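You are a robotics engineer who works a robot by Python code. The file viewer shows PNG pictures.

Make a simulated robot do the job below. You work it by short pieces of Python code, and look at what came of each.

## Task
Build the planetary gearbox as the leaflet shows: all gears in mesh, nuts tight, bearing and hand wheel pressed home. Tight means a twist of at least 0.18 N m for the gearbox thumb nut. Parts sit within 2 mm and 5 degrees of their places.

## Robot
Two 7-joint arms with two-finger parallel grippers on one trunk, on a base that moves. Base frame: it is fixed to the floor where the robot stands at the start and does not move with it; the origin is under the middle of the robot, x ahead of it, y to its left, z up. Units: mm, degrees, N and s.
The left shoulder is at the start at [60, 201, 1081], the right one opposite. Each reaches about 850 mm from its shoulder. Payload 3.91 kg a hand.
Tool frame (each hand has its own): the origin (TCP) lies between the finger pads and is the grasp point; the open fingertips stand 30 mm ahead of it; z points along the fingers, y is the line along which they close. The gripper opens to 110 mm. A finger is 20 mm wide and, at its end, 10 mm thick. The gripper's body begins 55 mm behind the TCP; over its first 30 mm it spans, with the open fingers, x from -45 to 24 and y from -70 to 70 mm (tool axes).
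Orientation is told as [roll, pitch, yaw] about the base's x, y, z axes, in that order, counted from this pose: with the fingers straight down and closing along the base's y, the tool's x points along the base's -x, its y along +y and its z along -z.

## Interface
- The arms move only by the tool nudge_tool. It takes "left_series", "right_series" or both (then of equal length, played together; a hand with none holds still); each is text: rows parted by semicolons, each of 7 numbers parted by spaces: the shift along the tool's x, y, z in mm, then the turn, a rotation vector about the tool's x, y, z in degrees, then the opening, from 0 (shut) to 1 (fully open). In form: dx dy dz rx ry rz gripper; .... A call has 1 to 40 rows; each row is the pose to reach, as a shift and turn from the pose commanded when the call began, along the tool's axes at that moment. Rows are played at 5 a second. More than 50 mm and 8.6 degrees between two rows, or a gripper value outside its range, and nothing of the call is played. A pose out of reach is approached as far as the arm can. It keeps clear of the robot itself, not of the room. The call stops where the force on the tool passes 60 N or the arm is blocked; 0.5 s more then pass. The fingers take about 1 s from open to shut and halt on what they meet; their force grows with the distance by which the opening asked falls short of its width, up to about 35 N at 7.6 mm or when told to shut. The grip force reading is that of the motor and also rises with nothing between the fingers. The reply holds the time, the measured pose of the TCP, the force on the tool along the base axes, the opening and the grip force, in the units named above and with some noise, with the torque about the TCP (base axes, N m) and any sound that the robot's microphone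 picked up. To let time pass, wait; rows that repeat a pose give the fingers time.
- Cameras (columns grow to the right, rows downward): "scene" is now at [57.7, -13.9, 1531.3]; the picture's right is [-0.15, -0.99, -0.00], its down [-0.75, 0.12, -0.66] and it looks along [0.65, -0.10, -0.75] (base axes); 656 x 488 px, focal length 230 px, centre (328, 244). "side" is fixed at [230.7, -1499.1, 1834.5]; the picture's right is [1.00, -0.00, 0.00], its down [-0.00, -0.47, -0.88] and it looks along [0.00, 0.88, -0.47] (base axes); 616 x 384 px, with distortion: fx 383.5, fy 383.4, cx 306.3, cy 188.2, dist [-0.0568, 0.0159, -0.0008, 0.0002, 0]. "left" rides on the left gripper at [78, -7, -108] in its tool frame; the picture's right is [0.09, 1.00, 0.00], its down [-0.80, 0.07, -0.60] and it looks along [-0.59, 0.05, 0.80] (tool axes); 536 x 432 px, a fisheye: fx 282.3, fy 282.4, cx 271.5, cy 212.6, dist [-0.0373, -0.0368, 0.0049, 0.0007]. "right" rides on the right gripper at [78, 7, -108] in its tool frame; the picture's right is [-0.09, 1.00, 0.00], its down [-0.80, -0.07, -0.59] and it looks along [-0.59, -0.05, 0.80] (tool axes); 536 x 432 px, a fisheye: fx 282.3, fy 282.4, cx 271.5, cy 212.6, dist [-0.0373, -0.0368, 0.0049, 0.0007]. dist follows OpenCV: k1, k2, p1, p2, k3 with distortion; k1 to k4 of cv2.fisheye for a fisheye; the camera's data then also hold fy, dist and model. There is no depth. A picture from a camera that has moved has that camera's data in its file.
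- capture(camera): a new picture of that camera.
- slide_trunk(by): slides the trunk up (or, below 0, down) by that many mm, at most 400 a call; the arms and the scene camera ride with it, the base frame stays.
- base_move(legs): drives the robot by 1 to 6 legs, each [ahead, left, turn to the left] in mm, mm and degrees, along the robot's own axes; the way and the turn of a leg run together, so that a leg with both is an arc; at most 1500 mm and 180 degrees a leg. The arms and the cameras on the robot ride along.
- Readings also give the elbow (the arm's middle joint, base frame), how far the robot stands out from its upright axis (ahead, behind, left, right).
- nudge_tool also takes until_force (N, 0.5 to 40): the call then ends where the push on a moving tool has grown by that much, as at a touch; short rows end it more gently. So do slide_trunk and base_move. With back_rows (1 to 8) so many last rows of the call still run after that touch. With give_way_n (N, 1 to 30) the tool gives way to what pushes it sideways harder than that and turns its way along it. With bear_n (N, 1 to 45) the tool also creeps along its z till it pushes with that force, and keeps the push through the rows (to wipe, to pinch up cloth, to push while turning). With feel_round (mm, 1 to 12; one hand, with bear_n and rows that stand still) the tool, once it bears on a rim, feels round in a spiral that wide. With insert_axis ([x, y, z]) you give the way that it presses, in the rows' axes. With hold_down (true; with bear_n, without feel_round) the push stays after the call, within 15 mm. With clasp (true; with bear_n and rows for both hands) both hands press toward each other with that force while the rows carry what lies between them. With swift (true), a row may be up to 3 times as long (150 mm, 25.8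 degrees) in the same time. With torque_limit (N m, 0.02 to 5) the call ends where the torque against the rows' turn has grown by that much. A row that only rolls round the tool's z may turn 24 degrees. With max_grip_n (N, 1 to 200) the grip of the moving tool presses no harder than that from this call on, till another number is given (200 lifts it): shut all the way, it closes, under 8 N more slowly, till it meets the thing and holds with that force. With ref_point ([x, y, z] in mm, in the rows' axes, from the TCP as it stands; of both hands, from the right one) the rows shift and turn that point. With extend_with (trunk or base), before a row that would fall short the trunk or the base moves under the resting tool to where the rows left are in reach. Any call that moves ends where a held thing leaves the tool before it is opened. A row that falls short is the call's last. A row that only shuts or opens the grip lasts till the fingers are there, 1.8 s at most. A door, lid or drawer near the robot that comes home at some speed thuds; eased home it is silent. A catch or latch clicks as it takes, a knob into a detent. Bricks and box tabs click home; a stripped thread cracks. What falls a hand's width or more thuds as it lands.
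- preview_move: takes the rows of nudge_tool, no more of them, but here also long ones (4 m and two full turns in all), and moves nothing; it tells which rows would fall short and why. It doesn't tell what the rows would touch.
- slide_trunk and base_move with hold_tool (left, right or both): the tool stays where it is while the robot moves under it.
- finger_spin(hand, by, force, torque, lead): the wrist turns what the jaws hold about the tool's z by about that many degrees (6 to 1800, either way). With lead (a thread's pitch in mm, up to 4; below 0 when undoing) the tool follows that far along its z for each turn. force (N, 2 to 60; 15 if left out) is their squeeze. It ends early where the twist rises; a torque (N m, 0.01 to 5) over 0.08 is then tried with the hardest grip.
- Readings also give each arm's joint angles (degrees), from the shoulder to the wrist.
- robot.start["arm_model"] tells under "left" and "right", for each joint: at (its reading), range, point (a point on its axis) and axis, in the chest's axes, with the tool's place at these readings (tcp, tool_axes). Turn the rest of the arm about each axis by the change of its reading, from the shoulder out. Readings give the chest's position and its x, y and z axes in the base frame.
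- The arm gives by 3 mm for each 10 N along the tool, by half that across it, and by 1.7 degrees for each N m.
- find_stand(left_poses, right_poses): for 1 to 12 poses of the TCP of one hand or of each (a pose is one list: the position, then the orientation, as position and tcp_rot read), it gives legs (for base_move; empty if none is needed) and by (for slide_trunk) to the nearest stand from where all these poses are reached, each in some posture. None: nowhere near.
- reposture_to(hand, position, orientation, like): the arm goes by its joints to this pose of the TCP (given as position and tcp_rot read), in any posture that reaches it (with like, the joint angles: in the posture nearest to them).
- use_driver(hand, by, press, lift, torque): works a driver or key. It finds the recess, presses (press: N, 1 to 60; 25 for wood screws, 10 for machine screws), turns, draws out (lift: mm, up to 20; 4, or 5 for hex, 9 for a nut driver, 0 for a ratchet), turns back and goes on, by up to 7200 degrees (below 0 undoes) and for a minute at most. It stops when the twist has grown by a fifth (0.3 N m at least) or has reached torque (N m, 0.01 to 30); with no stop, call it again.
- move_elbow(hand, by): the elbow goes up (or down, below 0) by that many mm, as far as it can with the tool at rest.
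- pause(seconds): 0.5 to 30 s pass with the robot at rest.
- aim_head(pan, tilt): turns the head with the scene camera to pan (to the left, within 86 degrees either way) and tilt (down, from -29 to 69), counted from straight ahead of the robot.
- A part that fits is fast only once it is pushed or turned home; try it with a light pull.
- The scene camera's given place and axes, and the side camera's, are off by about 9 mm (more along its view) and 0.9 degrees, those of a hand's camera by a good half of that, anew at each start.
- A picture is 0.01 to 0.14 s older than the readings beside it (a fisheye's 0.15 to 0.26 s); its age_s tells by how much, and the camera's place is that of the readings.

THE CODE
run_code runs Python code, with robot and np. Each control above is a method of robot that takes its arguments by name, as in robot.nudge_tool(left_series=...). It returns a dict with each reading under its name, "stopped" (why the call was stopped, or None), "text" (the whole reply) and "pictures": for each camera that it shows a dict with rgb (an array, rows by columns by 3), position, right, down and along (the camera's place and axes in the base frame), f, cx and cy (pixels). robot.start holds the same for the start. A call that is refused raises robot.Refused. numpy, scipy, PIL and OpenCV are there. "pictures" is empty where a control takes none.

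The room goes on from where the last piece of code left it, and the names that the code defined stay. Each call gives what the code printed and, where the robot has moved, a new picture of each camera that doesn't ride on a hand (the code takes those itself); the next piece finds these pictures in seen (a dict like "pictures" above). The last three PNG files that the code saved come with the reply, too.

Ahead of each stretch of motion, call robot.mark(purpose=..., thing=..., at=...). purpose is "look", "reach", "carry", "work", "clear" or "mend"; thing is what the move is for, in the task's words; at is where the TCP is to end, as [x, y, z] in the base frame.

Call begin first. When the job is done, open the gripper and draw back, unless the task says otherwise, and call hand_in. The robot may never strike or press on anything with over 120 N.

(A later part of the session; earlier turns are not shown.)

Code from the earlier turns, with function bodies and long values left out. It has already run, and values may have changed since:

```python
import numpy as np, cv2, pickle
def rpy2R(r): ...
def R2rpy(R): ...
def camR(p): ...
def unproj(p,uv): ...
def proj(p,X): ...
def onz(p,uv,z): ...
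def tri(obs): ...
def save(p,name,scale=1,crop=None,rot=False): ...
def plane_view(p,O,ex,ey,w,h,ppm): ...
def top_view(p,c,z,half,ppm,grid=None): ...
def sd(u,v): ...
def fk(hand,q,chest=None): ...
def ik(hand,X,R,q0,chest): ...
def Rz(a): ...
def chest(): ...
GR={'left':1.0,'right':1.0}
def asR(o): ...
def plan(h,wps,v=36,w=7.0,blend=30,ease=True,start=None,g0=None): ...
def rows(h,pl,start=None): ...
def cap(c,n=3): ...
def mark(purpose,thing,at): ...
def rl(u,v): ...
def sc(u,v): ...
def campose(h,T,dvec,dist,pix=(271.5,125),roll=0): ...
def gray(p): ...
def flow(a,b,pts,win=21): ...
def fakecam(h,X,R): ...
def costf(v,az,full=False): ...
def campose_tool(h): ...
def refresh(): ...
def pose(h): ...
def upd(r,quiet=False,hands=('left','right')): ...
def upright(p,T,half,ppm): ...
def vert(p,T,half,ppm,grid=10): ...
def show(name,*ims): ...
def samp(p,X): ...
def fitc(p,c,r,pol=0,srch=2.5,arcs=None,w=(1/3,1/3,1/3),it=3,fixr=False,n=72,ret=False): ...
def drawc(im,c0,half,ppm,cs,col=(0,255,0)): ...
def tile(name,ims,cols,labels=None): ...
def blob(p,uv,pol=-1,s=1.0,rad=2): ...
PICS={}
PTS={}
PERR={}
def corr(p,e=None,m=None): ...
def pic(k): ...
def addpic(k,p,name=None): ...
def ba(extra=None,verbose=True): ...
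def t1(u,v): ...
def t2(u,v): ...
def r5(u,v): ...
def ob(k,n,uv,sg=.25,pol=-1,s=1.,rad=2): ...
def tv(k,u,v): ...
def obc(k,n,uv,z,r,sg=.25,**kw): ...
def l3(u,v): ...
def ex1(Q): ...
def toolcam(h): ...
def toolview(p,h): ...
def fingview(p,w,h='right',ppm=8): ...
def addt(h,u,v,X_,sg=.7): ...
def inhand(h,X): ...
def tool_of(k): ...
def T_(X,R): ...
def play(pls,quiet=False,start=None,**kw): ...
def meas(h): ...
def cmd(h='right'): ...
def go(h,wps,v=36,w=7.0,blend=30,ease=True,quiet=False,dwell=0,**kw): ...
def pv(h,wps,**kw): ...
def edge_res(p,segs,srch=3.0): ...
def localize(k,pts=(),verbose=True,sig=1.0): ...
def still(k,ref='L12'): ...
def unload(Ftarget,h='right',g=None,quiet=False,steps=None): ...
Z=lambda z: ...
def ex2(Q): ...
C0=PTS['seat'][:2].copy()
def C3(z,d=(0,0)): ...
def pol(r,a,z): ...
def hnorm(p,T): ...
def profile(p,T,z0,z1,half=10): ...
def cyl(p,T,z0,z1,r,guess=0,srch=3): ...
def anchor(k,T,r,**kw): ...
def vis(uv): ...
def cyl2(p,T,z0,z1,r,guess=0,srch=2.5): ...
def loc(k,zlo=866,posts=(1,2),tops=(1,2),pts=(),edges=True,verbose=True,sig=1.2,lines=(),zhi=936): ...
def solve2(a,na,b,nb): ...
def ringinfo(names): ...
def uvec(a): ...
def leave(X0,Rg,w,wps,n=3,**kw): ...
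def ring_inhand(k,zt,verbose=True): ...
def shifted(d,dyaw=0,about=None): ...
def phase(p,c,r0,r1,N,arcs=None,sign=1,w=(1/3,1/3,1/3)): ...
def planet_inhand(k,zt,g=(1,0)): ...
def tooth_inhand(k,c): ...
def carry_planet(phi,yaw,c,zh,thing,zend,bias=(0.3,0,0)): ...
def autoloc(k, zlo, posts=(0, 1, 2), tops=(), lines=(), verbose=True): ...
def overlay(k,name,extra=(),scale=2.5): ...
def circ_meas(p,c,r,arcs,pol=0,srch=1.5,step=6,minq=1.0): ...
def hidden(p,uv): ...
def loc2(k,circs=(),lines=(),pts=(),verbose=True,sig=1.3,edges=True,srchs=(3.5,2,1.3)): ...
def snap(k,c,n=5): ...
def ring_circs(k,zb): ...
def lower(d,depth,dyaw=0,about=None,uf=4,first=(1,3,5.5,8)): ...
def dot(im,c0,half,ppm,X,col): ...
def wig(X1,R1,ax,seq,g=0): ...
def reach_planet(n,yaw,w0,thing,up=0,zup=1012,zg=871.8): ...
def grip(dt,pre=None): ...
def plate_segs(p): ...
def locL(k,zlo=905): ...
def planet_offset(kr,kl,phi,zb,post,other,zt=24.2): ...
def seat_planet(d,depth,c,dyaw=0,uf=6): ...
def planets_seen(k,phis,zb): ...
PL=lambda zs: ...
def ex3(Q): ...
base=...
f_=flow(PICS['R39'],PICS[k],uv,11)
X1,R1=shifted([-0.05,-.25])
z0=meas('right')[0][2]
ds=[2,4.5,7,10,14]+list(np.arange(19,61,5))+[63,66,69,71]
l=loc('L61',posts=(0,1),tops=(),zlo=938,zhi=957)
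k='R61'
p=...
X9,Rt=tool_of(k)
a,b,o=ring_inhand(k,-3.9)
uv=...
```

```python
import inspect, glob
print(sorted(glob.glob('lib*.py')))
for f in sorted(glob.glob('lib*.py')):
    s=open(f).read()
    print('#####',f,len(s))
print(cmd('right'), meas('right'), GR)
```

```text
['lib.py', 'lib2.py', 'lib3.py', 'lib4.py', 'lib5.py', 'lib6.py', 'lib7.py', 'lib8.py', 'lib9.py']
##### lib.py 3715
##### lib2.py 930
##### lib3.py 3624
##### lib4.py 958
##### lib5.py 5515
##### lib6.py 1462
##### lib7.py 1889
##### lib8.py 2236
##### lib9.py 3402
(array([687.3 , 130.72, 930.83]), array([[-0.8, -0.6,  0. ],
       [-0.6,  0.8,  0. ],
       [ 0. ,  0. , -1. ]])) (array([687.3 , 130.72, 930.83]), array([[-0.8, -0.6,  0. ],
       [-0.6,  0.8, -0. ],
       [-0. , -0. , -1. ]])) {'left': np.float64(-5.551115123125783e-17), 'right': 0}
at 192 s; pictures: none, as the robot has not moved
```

```python
print({k:PTS[k] for k in PTS if k.startswith('pl')}, sorted(PICS, key=lambda k:PICS[k].get('t') or 0)[-6:])
r=reach_planet('pl4',54.8,24,'planet gear',zg=871)
p=snap('R70','right')
print(planet_inhand('R70',24.7)); c=planet_inhand('R70',24.7)[0]; print(tooth_inhand('R70',c))
save(p,'r.png',2.5,(0,0,536,280),rot=True)
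```

```text
{'pl1': array([ 690.21, -363.08,  846.3 ]), 'pl3': array([ 790.14, -542.93,  846.33]), 'pl2': array([ 698.01, -531.58,  846.3 ]), 'pl4': array([ 857.9 , -519.98,  846.29]), 'pl5': array([ 910.12, -514.27,  846.29]), 'pl6': array([ 965.05, -490.65,  846.32])} ['L58', 'R59', 'R60', 'L60', 'R61', 'L61']
t 197.8 stopped: None
  right read [858.4, -520.9, 870.5] [-0.1, -0.1, 54.8] cam [ 858.9  -522.96  870.32] [-0.22 -0.14 54.87] 
    F [0.1, -0.9, -0.1] T [0.02, -0.01, 0.03] open 30.4 gf 0.0 q [27.7, 46.4, -0.3, 72.0, -21.6, 53.8, -60.6]
  | left_mean force: [0.16, -0.19, 0.31]
  | right_mean force: [0.3, 0.44, -0.17]
  | right joints allow a turn about the tool's z of: [270.0, -130.0]
  cmd [ 858.48 -519.17  871.  ] [ 0.   0.  54.8] rows 28
(array([-1.01,  2.16, 24.7 ]), np.float64(3.1770869637890535), array([-0.78,  2.6 , 24.7 ]), np.float64(7.985612597297952))
(0.31, array([ 1.5,  0.9,  0.1, 29.2, 30. ,  0. ]), array([14.7, 16.2, 13.9, 14.3, 15.7, 10.2]))
at 198 s; pictures: scene, side, r.png
```

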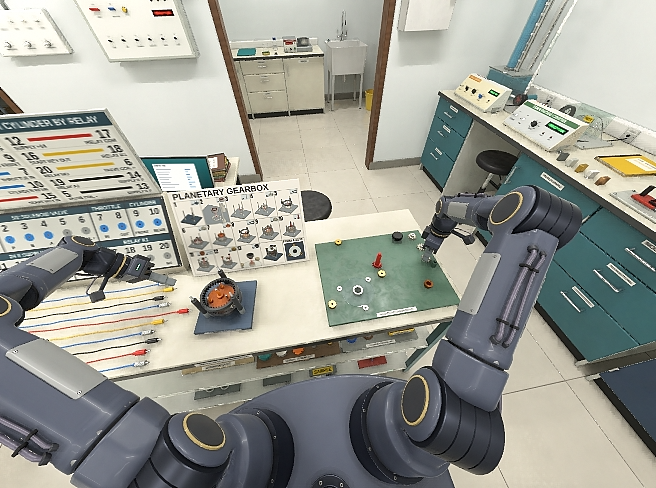

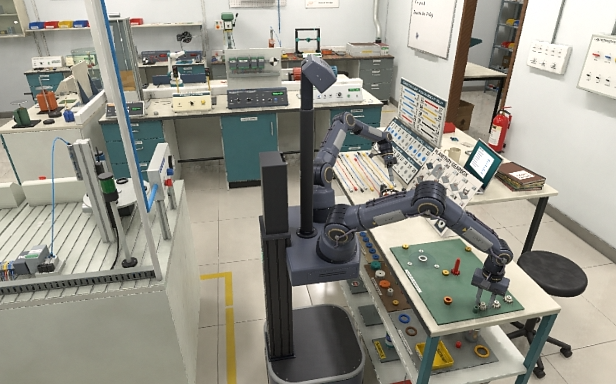

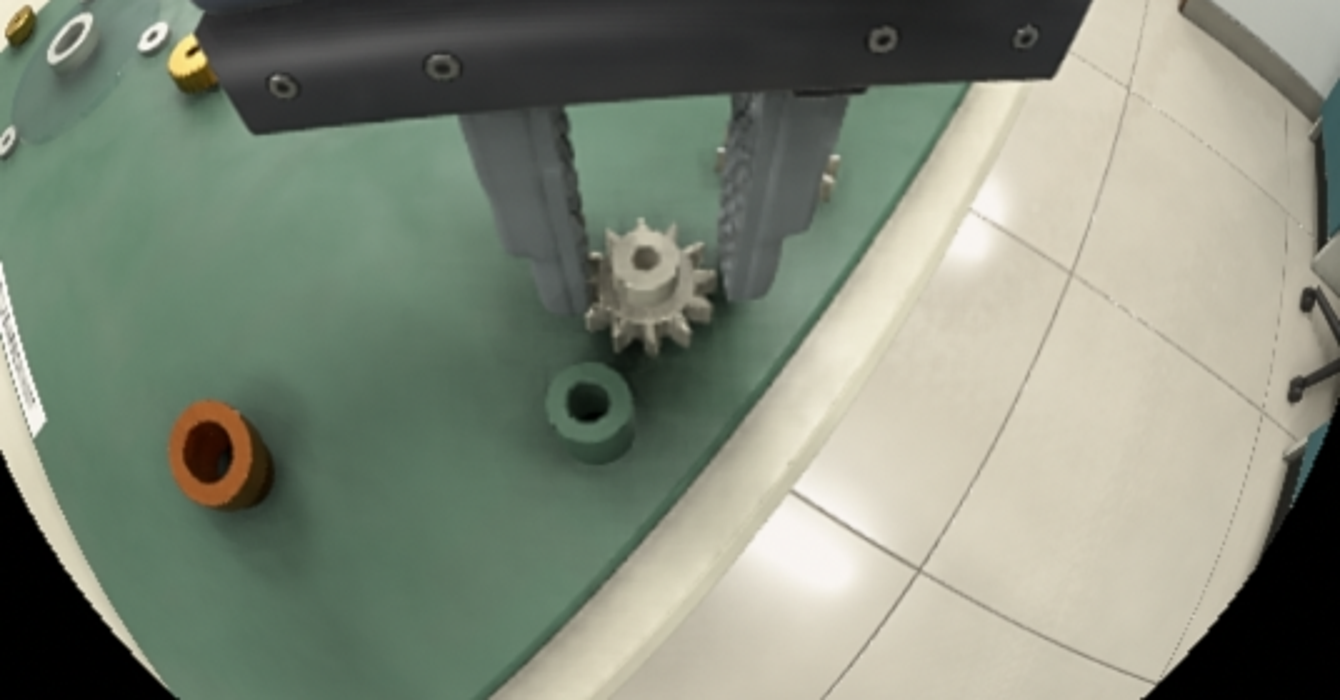

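```python
r=grip([-1.6,2.3,0])
p=snap('R71','right')
ci=planet_inhand('R71',24.5); print(ci); c=ci[0]; print(tooth_inhand('R71',c))
save(p,'r.png',2.5,(0,0,536,280),rot=True)
```

```text
t 198.9 stopped: None
  right read [857.9, -520.4, 871.2] [-0.1, 0.0, 54.8] cam [ 857.58 -519.82  870.87] [-0.16 -0.04 54.79] 
    F [-0.3, -1.3, 1.9] T [-0.06, -0.02, -0.01] open 14.9 gf 34.8 q [27.4, 46.2, -0.4, 72.5, -21.7, 53.7, -60.3]
  | left_mean force: [-0.02, 0.26, -0.14]
  | right_mean force: [0.17, -0.83, 1.51]
  | right joints allow a turn about the tool's z of: [270.0, -130.0]
  cmd [ 857.52 -516.53  871.  ] [ 0.   0.  54.8] rows 3
(array([ 0.89,  0.17, 24.5 ]), np.float64(3.086917387028637), array([ 0.66,  0.9 , 24.5 ]), np.float64(8.519422952018754))
(0.44, array([ 3.3, 29.9, 28.9,  9.9, 29.9, 29. ]), array([ 9.3, 17.2,  7.1,  5.6, 20.2, 13.5]))
at 199 s; pictures: scene, side, r.png
```

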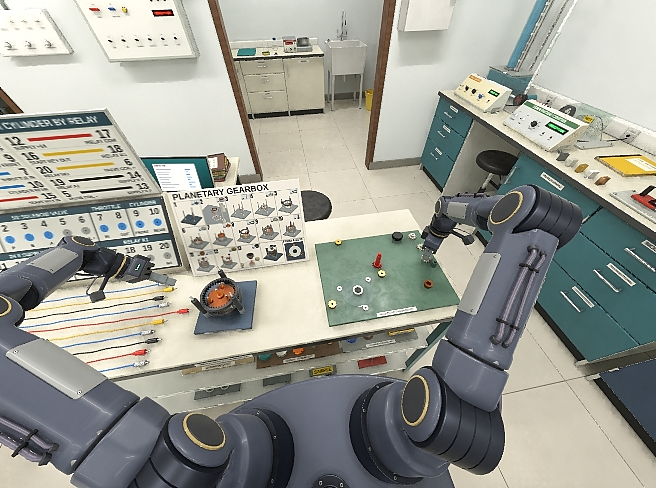

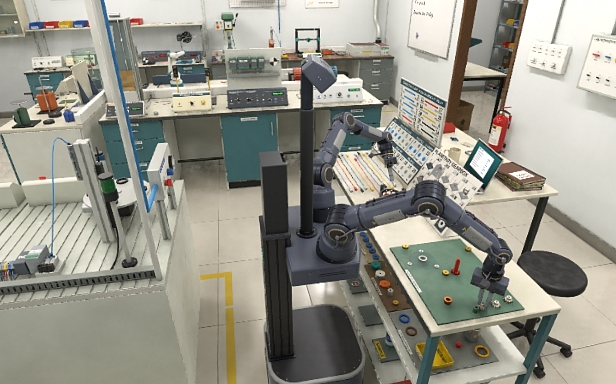

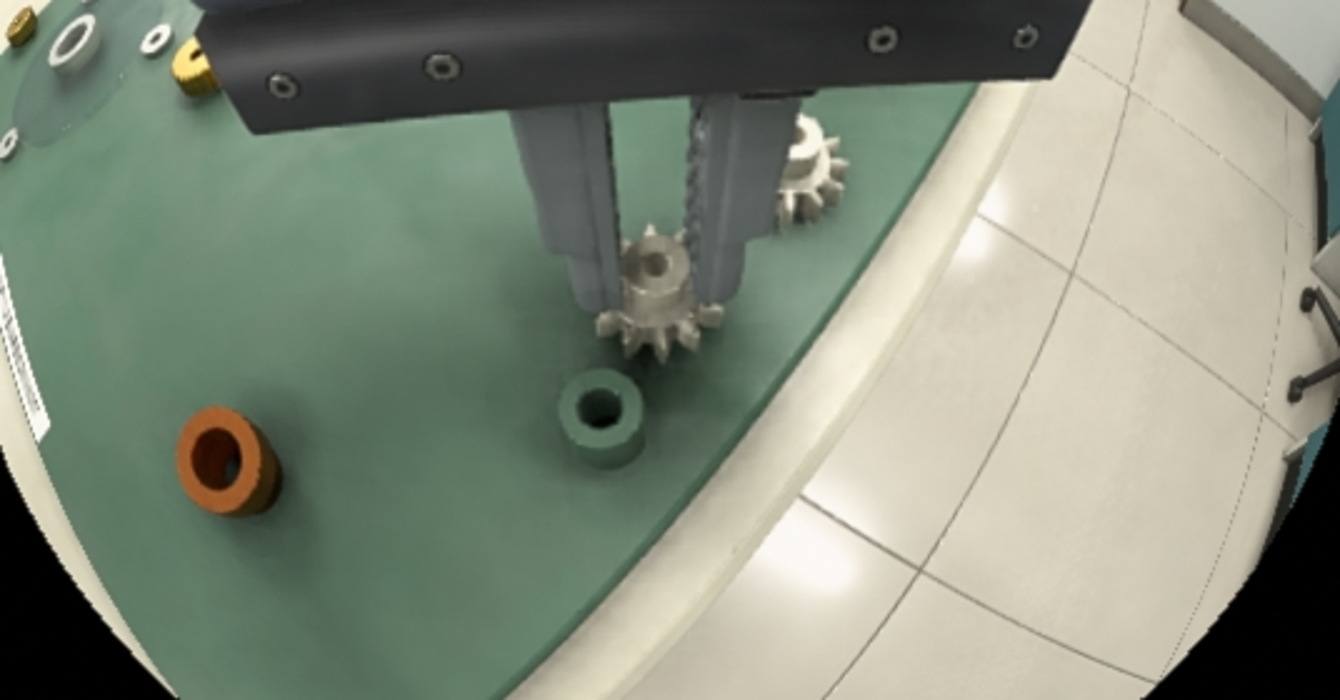

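```python
c=np.array([0.85,0.2,24.6])
r=carry_planet(249.6,76.5,c,969.5,'planet gear',943.7,bias=np.array([1.05,1.3,0]))
p=snap('R72','right'); l=snap('L72','left')
def loc_s2(kr):
    return loc2(kr,circs=ring_circs(kr,898.1)+[(PTS['pt%d'%i],1.75,[(0,350)],-1,20) for i in range(3)],lines=[(PTS['pt%d'%i],z,z+10,2.9) for i in range(3) for z in (938,946)])
p=loc_s2('R72')
X9,Rt=tool_of('R72'); ci=planet_inhand('R72',24.6); W_=X9+Rt@ci[0]
print(X9,R2rpy(Rt),ci,'planet-C0',W_-C3(0))
overlay('R72','r.png',extra=[(C3(910.1),54.45),(C3(919,(-9.4,-26.8)),2.7)])
l=loc('L72',posts=(0,1),tops=(),zlo=938,zhi=957)
show('l.png',vert(l,C3(930,(-9.4,-26.8)),(60,45),7))
```

```text
t 204.2 stopped: None
  right read [652.2, 143.0, 969.1] [-0.1, -0.2, 76.3] cam [652.34 143.12 968.61] [-0.35 -0.27 76.22] 
    F [0.7, 0.8, 0.9] T [0.0, 0.01, 0.02] open 14.9 gf 35.2 q [-43.8, 70.7, 13.0, 53.8, -26.2, 73.6, -4.6]
  | left_mean force: [-0.13, 0.22, -0.2]
  | right_mean force: [0.25, 0.04, -0.44]
  | right joints allow a turn about the tool's z of: [200.0, -180.0]
  cmd [650.68 142.76 969.5 ] [ 0.   0.  76.5] rows 26
R72 err [ 0.25 -1.14 -0.66  0.24 -0.12  0.05] edges [(14, 0.01, 0.24), (23, -0.03, 0.11), (23, 0.18, 0.23), (9, -0.64, 0.97), (17, 0.01, 0.49), (9, -1.06, 1.06), (14, 0.75, 0.9)] lines [-0.07  0.03] pts []
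[652.76 142.5  968.33] [-0.4  -0.54 76.27] (array([ 0.8 ,  0.13, 24.6 ]), np.float64(3.199434584216178), array([ 0.66, -0.33, 24.6 ]), np.float64(7.988661905997507)) planet-C0 [ -7.02 -26.87 943.72]
L72 err [ 0.26 -0.81  0.15 -0.13  0.12  0.03] edges [(18, 0.25), (3, -0.28), (11, -0.0)] lines [0.07 0.03] pts []
at 204 s; pictures: scene, side, r.png, l.png
```

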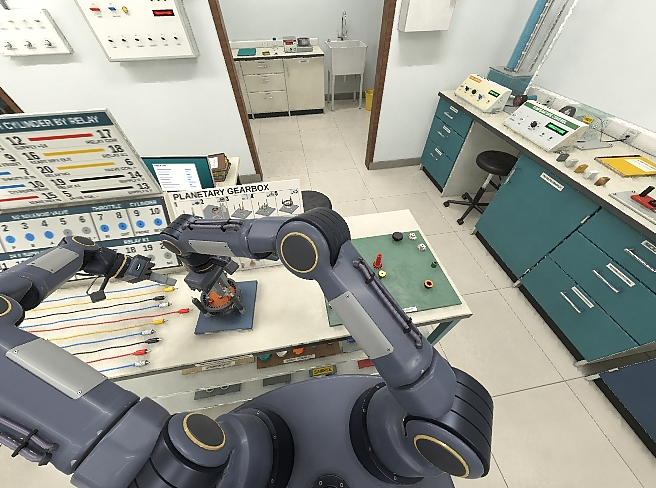

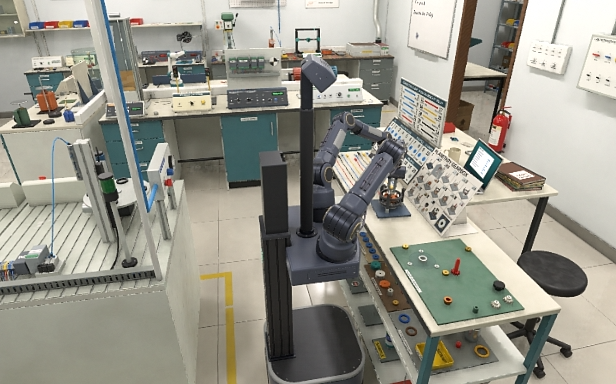

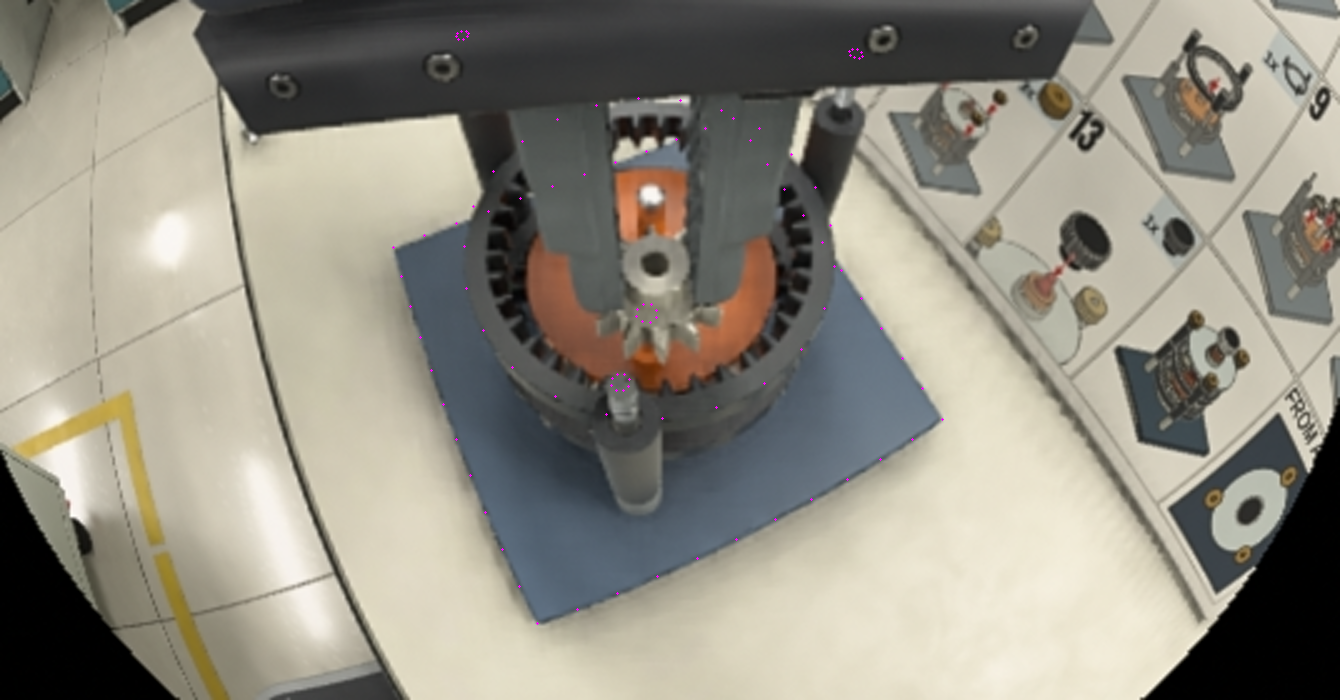

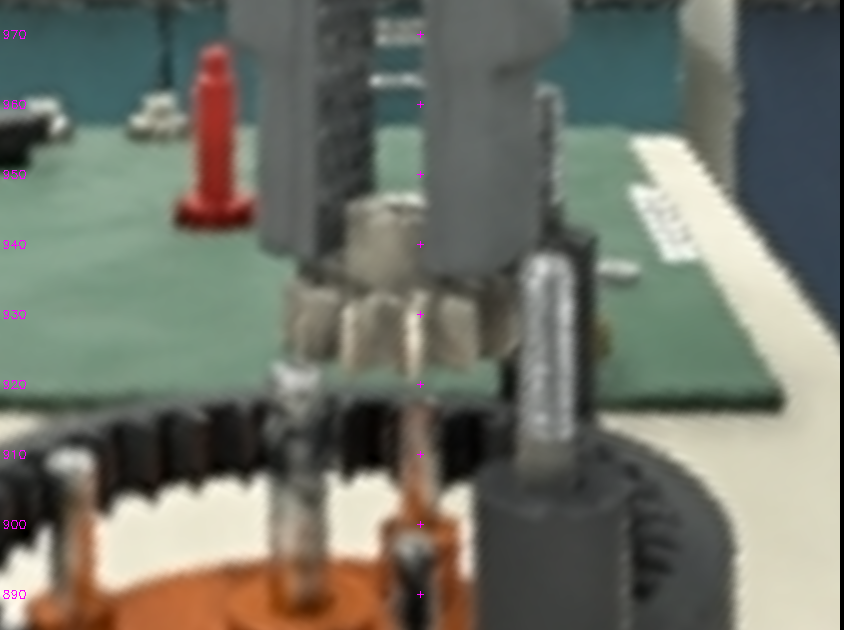

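```python
p=pic('R72'); l=pic('L72')
pin=C3(912,(-9.4,-26.8))
print('left pin',cyl2(l,pin,906,916,2.7)[:3], 'shoulder',cyl2(l,pin,891,898,5,0,2)[:3])
print('right shoulder',cyl2(p,pin,891,897,5,0,2)[:3])
sh=C3(920,(2,1.7)); print('left shaft',cyl2(l,sh,908,922,3.9)[:3], 'right',cyl2(p,sh,921,927,3.9)[:3])
print(fitc(p,C3(929.5,(2,1.7)),3.6,-1,2))
show('t.png',top_view(p,C0,910.1,65,6),vert(p,C3(910,(-9.4,-26.8)),(30,45),8))
print('ring teeth',phase(p,C3(910.1),44,46.5,36,[(150,190),(300,340)]))
```

```text
left pin (np.float64(-0.09999999999999787), np.float64(2.6999999999999993), array([-0.98, -0.19,  0.  ])) shoulder (np.float64(-0.11999999999999833), np.float64(5.249999999999998), array([-0.98, -0.19,  0.  ]))
right shoulder (np.float64(-1.5599999999999996), np.float64(5.249999999999998), array([ 0.96, -0.29,  0.  ]))
left shaft (np.float64(0.860000000000003), np.float64(3.7499999999999996), array([-0.97, -0.26,  0.  ])) right (np.float64(-1.0199999999999987), np.float64(3.6), array([ 0.95, -0.31,  0.  ]))
(array([661.04, 169.89, 929.5 ]), np.float64(2.909160306428529), np.float64(0.13806164241688845))
ring teeth (6.99, array([8.2, 5.9]), array([11.8, 13.2]))
at 204 s; pictures: t.png
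```

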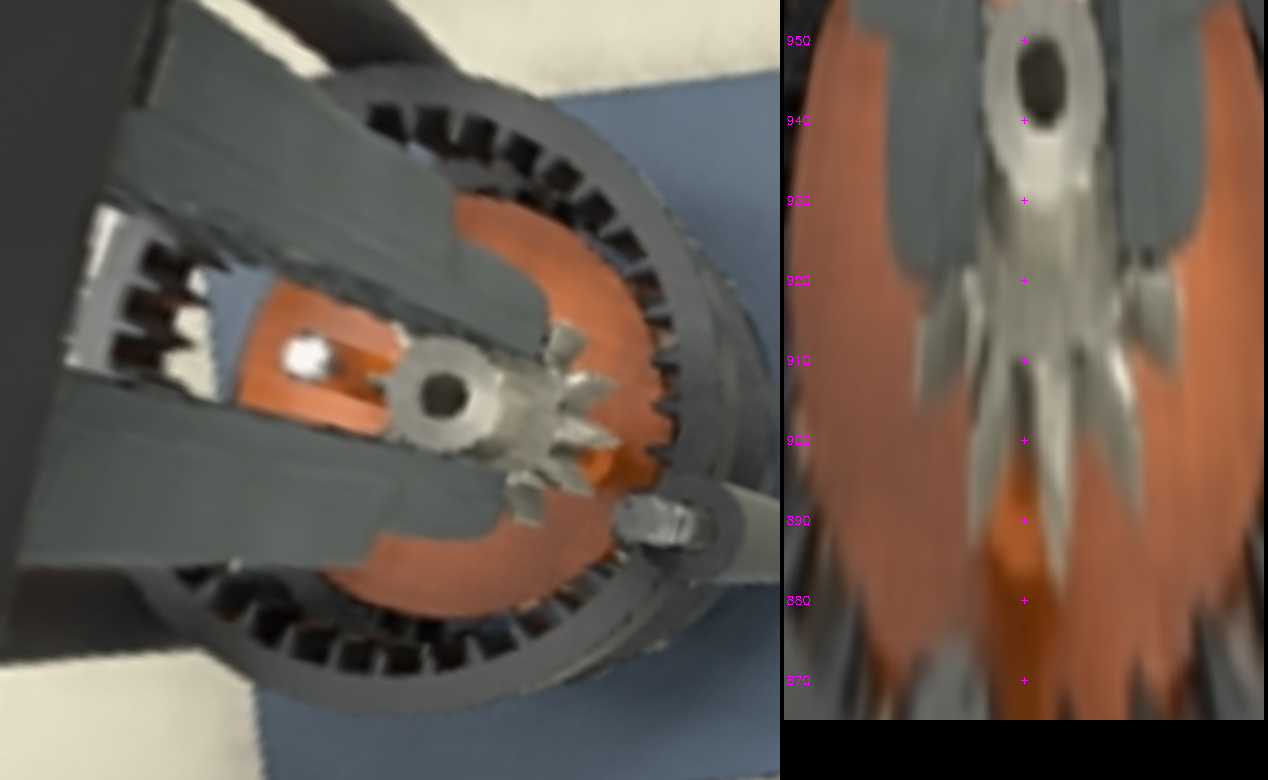

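```python
r=seat_planet(np.array([-2.3,0.2]),24.7,c,dyaw=0)
p=snap('R73','right'); l=snap('L73','left')
print(planet_inhand('R73',24.6))
save(p,'r.png',2.5,(0,0,536,280),rot=True)
show('l.png',vert(still('L73','L72'),C3(915,(-9.4,-26.8)),(60,45),7))
```

```text
t 207.5 stopped: None
  right read [649.3, 141.6, 945.0] [0.1, -0.1, 76.5] cam [648.78 141.26 943.52] [-0.08 -0.01 76.41] 
    F [-0.4, 0.9, -0.2] T [0.05, 0.02, 0.01] open 14.9 gf 34.5 q [-43.3, 72.1, 12.5, 55.9, -26.5, 70.4, -4.2]
  | right joints allow a turn about the tool's z of: [200.0, -180.0]
  cmd [648.38 142.96 944.8 ] [ 0.   0.  76.5] rows 12
  went down 24.6
(array([ 1.15,  0.14, 24.6 ]), np.float64(3.429838828953524), array([ 0.69, -0.03, 24.6 ]), np.float64(7.802842582181588))
at 207 s; pictures: scene, side, r.png, l.png
```

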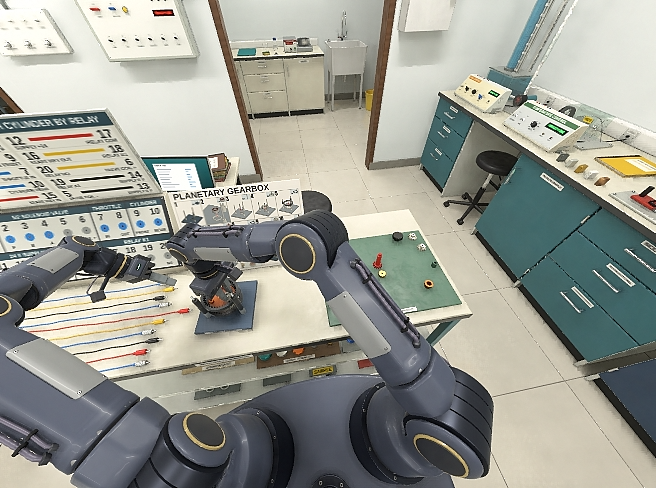

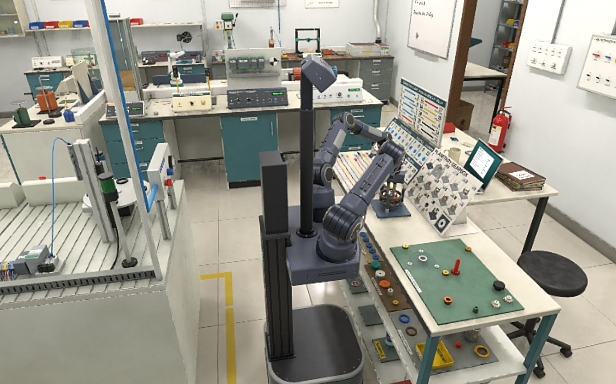

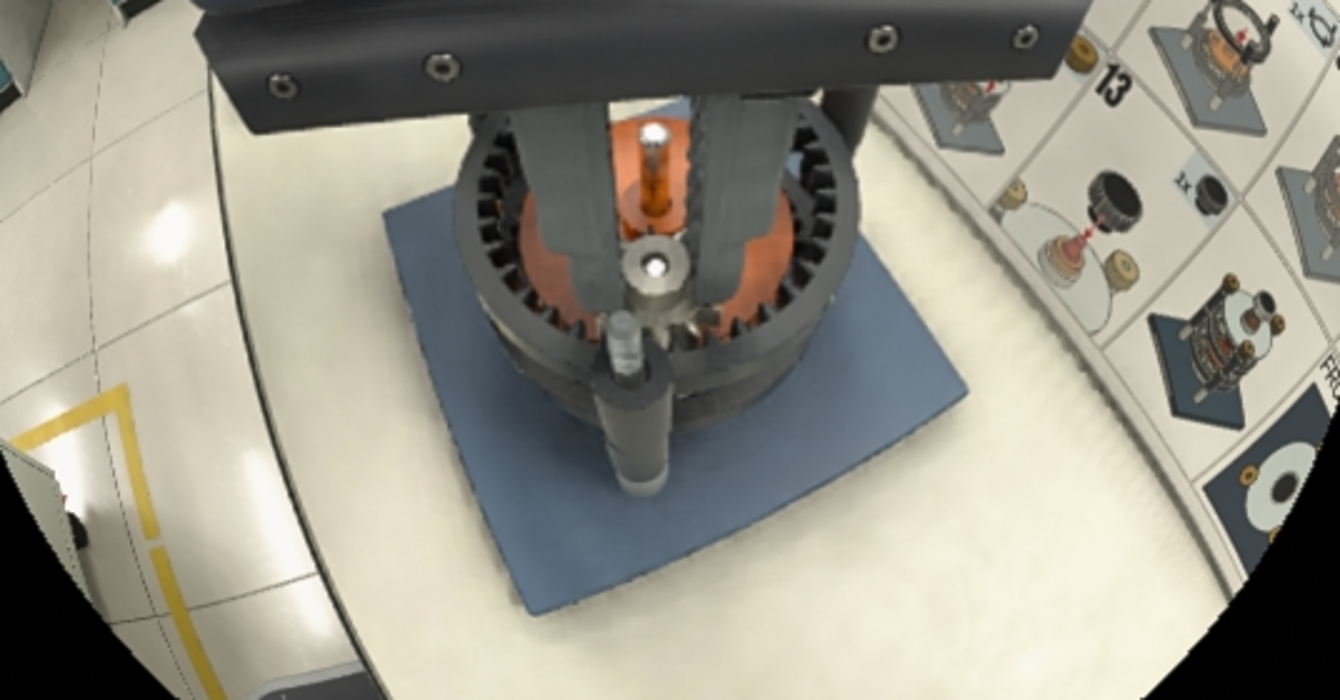

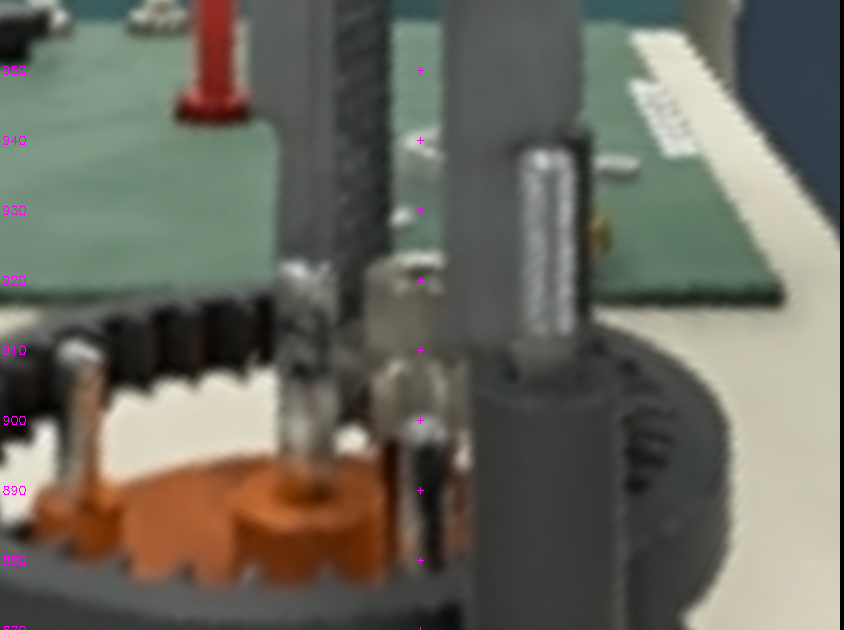

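```python
r=reach_planet('pl5',15.0,22,'planet gear',zg=871)
p=snap('R74','right'); l=snap('L74','left')
ci=planet_inhand('R74',24.7); print(ci); print(tooth_inhand('R74',ci[0]))
save(p,'r.png',2.5,(0,0,536,280),rot=True)
l=loc('L74',posts=(0,1,2),tops=(),zlo=938,zhi=957)
show('l.png',vert(l,C3(915),(65,40),8))
for nm,d,z0,z1,r_ in [('pin0',(30,5),904,915,2.7),('pin1',(-18.5,24.5),910,916,2.7),('shaft',(1,1),908,922,3.8)]: 
    cc=cyl2(l,C3(912,d),z0,z1,r_); print(nm,cc[:3])
```

```text
t 214.2 stopped: None
  right read [910.1, -515.8, 871.6] [-0.2, 0.0, 15.3] cam [ 910.22 -515.56  870.09] [-0.32 -0.03 15.21] 
    F [-0.7, 0.4, 0.0] T [-0.02, -0.01, 0.01] open 29.9 gf 0.0 q [22.9, 54.5, -5.9, 56.3, -15.2, 60.9, -24.3]
  | left_mean force: [0.01, -0.05, 0.13]
  | right_mean force: [0.25, -0.06, 0.06]
  | right joints allow a turn about the tool's z of: [220.0, -160.0]
  cmd [ 911.08 -514.01  871.  ] [ 0.  0. 15.] rows 28
(array([-0.03,  2.77, 24.7 ]), np.float64(3.1086661102565283), array([ 0.07,  2.43, 24.7 ]), np.float64(7.944293730227636))
(29.79, array([ 5.1,  0.4, 26.2,  6.6, 29.8, 29.5]), array([ 6.8, 14.8, 11.4,  0.7, 11.7, 12.4]))
L74 err [ 1.82 -0.25 -0.04 -0.03  0.04  0.01] edges [(19, 0.2), (3, 0.04), (11, -0.0)] lines [-1.16  0.1  -1.  ] pts []
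pin0 (np.float64(0.2000000000000024), np.float64(2.799999999999999), array([-0.93, -0.36,  0.  ]))
pin1 (np.float64(-0.259999999999998), np.float64(2.9499999999999984), array([-0.98, -0.19,  0.  ]))
shaft (np.float64(0.8000000000000029), np.float64(3.5), array([-0.97, -0.25,  0.  ]))
at 214 s; pictures: scene, side, r.png, l.png
```

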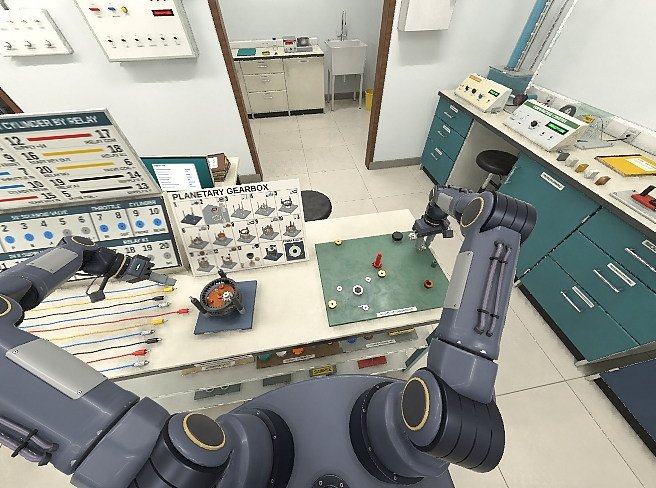

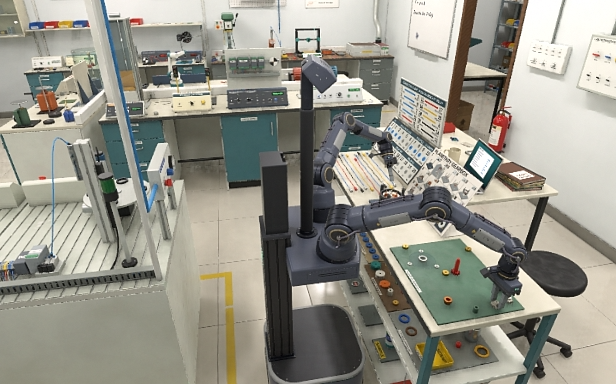

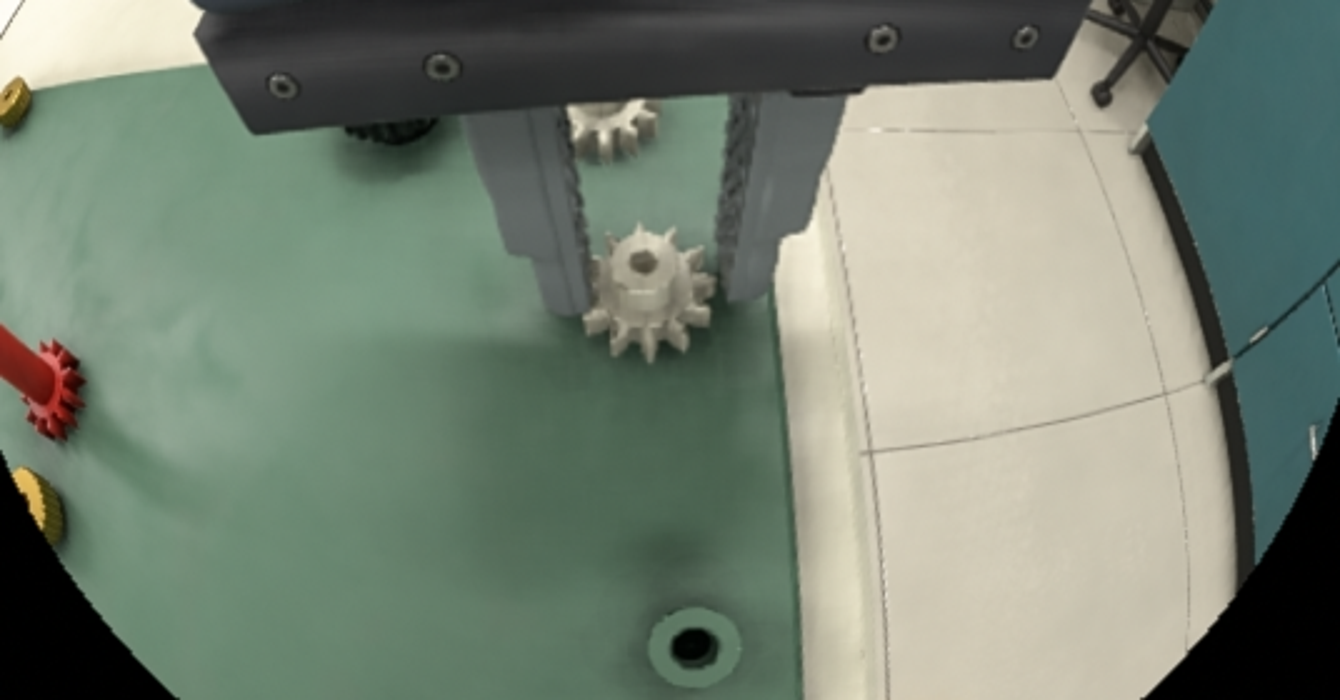

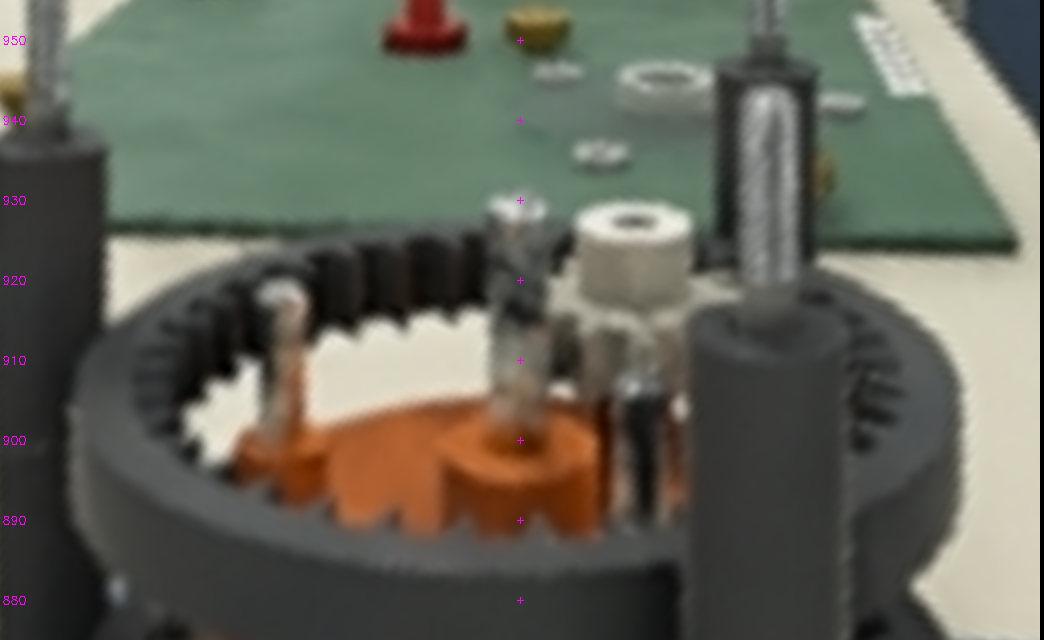

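```python
r=grip([-0.7,2.5,0])
p=snap('R75','right')
ci=planet_inhand('R75',24.5); print(ci); c=ci[0]; print(tooth_inhand('R75',c))
save(p,'r.png',2.5,(0,0,536,280),rot=True)
PERR.pop('L74'); l=loc('L74',posts=(0,1),tops=(),zlo=938,zhi=957)
for ll in (l,still('L74','L72')):
  for nm,d,z0,z1,r_ in [('pin0',(30,5),904,915,2.7),('pin1',(-18.5,24.5),910,916,2.7),('shaft',(1,1),908,922,3.8),('post1',PTS['pt1'][:2]-C0,942,954,2.9),('post0',PTS['pt0'][:2]-C0,942,954,2.9),('hub2',(-9.4,-26.8),911,918,8)]: 
    cc=cyl2(ll,C3(912,d),z0,z1,r_); print(nm,np.round(cc[:2],2),cc[2])
```

```text
t 215.3 stopped: None
  right read [911.1, -513.6, 870.8] [-0.3, 0.1, 15.3] cam [ 910.69 -514.96  870.4 ] [-0.56  0.05 15.19] 
    F [0.0, 0.3, 0.2] T [0.01, 0.02, -0.01] open 14.6 gf 35.3 q [22.6, 54.4, -6.0, 56.6, -15.3, 60.8, -23.9]
  | left_mean force: [0.01, 0.2, 0.14]
  | right_mean force: [0.18, -0.44, 0.6]
  | right joints allow a turn about the tool's z of: [220.0, -160.0]
  cmd [ 911.11 -511.41  871.  ] [ 0.  0. 15.] rows 3
(array([ 1.07, -0.42, 24.5 ]), np.float64(3.3604946738205603), array([ 1.27, -0.83, 24.5 ]), np.float64(8.392700939352794))
(0.52, array([ 8. ,  3.2,  0.3,  3.5, 29.2, 27.9]), array([ 8.8, 10. , 21.6,  3.7, 20.3, 18.7]))
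L74 err [ 1.82 -0.25 -0.04 -0.03  0.04  0.01] edges [(19, 0.2), (3, 0.04), (11, -0.0)] lines [-1.16  0.1 ] pts []
pin0 [0.2 2.8] [-0.93 -0.36  0.  ]
pin1 [-0.26  2.95] [-0.98 -0.19  0.  ]
shaft [0.8 3.5] [-0.97 -0.25  0.  ]
post1 [0.1 2.7] [-0.99 -0.12  0.  ]
post0 [0.4 2.6] [-0.88 -0.47  0.  ]
hub2 [-0.4  8.3] [-0.98 -0.19  0.  ]
pin0 [1.8 2.8] [-0.93 -0.36  0.  ]
pin1 [2.48 2.6 ] [-0.98 -0.19  0.  ]
shaft [0.6 3.5] [-0.97 -0.25  0.  ]
post1 [0.2 2.7] [-0.99 -0.12  0.  ]
post0 [-0.3  2.6] [-0.88 -0.47  0.  ]
hub2 [-0.5  8.3] [-0.98 -0.19  0.  ]
at 215 s; pictures: scene, side, r.png
```

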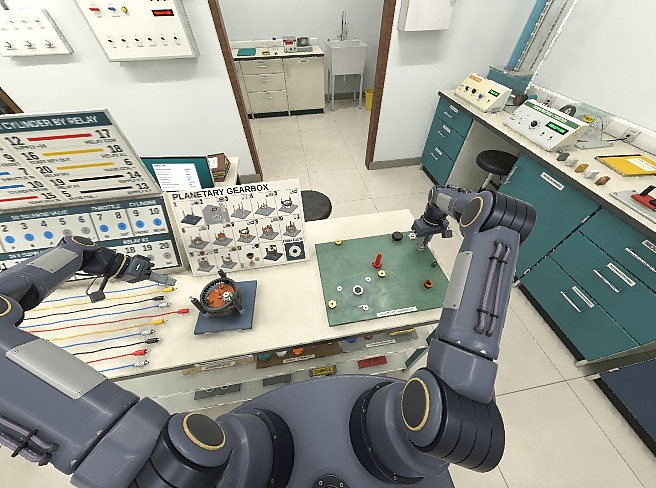

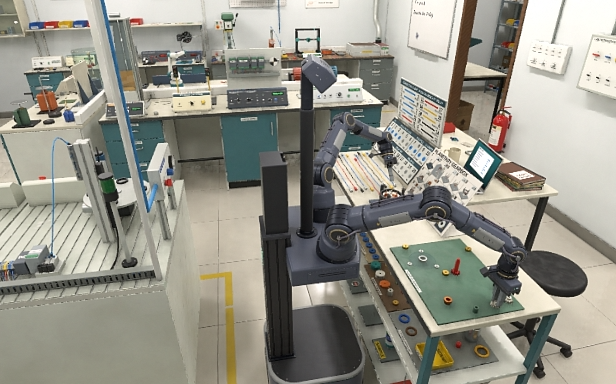

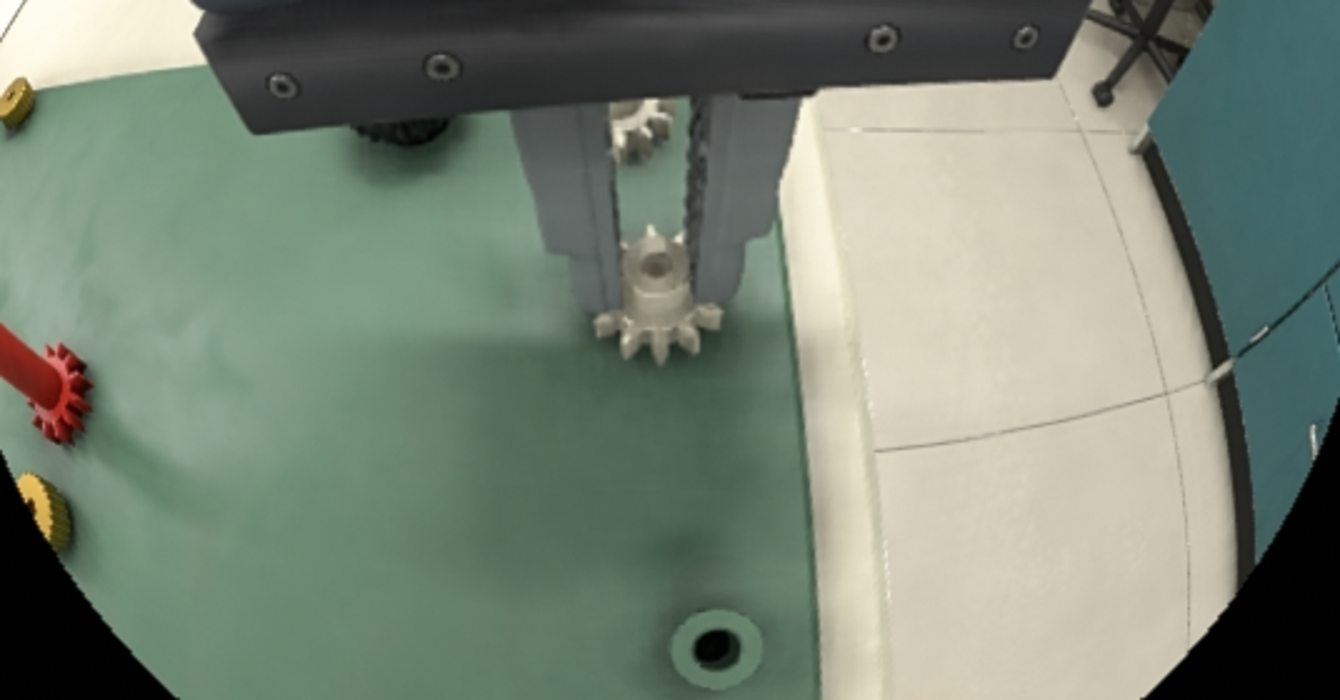

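```python
c=np.array([1.1,-0.1,24.4])
tg=np.array([-19.0,24.0]); bias=np.r_[tg-(pol(30,129,0)[:2]-C0),0]
r=carry_planet(129,-43.5,c,969.3,'planet gear',943.7,bias=bias)
p=snap('R76','right'); l=snap('L76','left')
def loc_s2(kr,posts=(0,1,2),**kw):
    return loc2(kr,circs=ring_circs(kr,898.1),lines=[(PTS['pt%d'%i],z,z+10,2.9) for i in posts for z in (938,946)],**kw)
p=loc_s2('R76',(1,))
X9,Rt=tool_of('R76'); ci=planet_inhand('R76',24.4); W_=X9+Rt@ci[0]
print(X9,R2rpy(Rt),ci,'planet-C0',W_-C3(0))
overlay('R76','r.png',extra=[(C3(910.1),54.45),(C3(919,tg),2.7)])
l=still('L76','L72')
show('l.png',vert(l,C3(925,tg),(45,40),8),vert(p,C3(910,tg),(25,40),8))
```

```text
t 221.5 stopped: None
  right read [641.1, 191.7, 970.1] [0.0, 0.0, -43.4] cam [641.27 189.46 970.6 ] [ -0.19   0.02 -43.42] 
    F [0.8, -0.6, -0.2] T [0.0, 0.01, 0.03] open 14.6 gf 35.0 q [-55.2, 79.5, -9.6, 36.8, -2.7, 79.6, 106.8]
  | left_mean force: [0.2, -0.02, 0.4]
  | right_mean force: [-0.02, 0.07, -0.25]
  | right joints allow a turn about the tool's z of: [70.0, -290.0]
  cmd [641.56 192.12 969.3 ] [  0.    0.  -43.5] rows 27
R76 err [ 2.44  1.13 -0.95 -0.01 -0.03  0.09] edges [(13, 0.28, 0.4), (9, -0.07, 0.23), (23, 0.23, 0.24), (11, -0.33, 0.41), (18, -0.12, 0.19), (5, 1.05, 1.05)] lines [ 0.32 -0.08] pts []
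[643.87 190.66 969.69] [ -0.18  -0.01 -43.33] (array([ 1.08, -0.06, 24.4 ]), np.float64(3.2708615074314915), array([ 1.33, -0.1 , 24.4 ]), np.float64(7.900722520326653)) planet-C0 [-16.7   22.49 945.29]
at 222 s; pictures: scene, side, r.png, l.png
```

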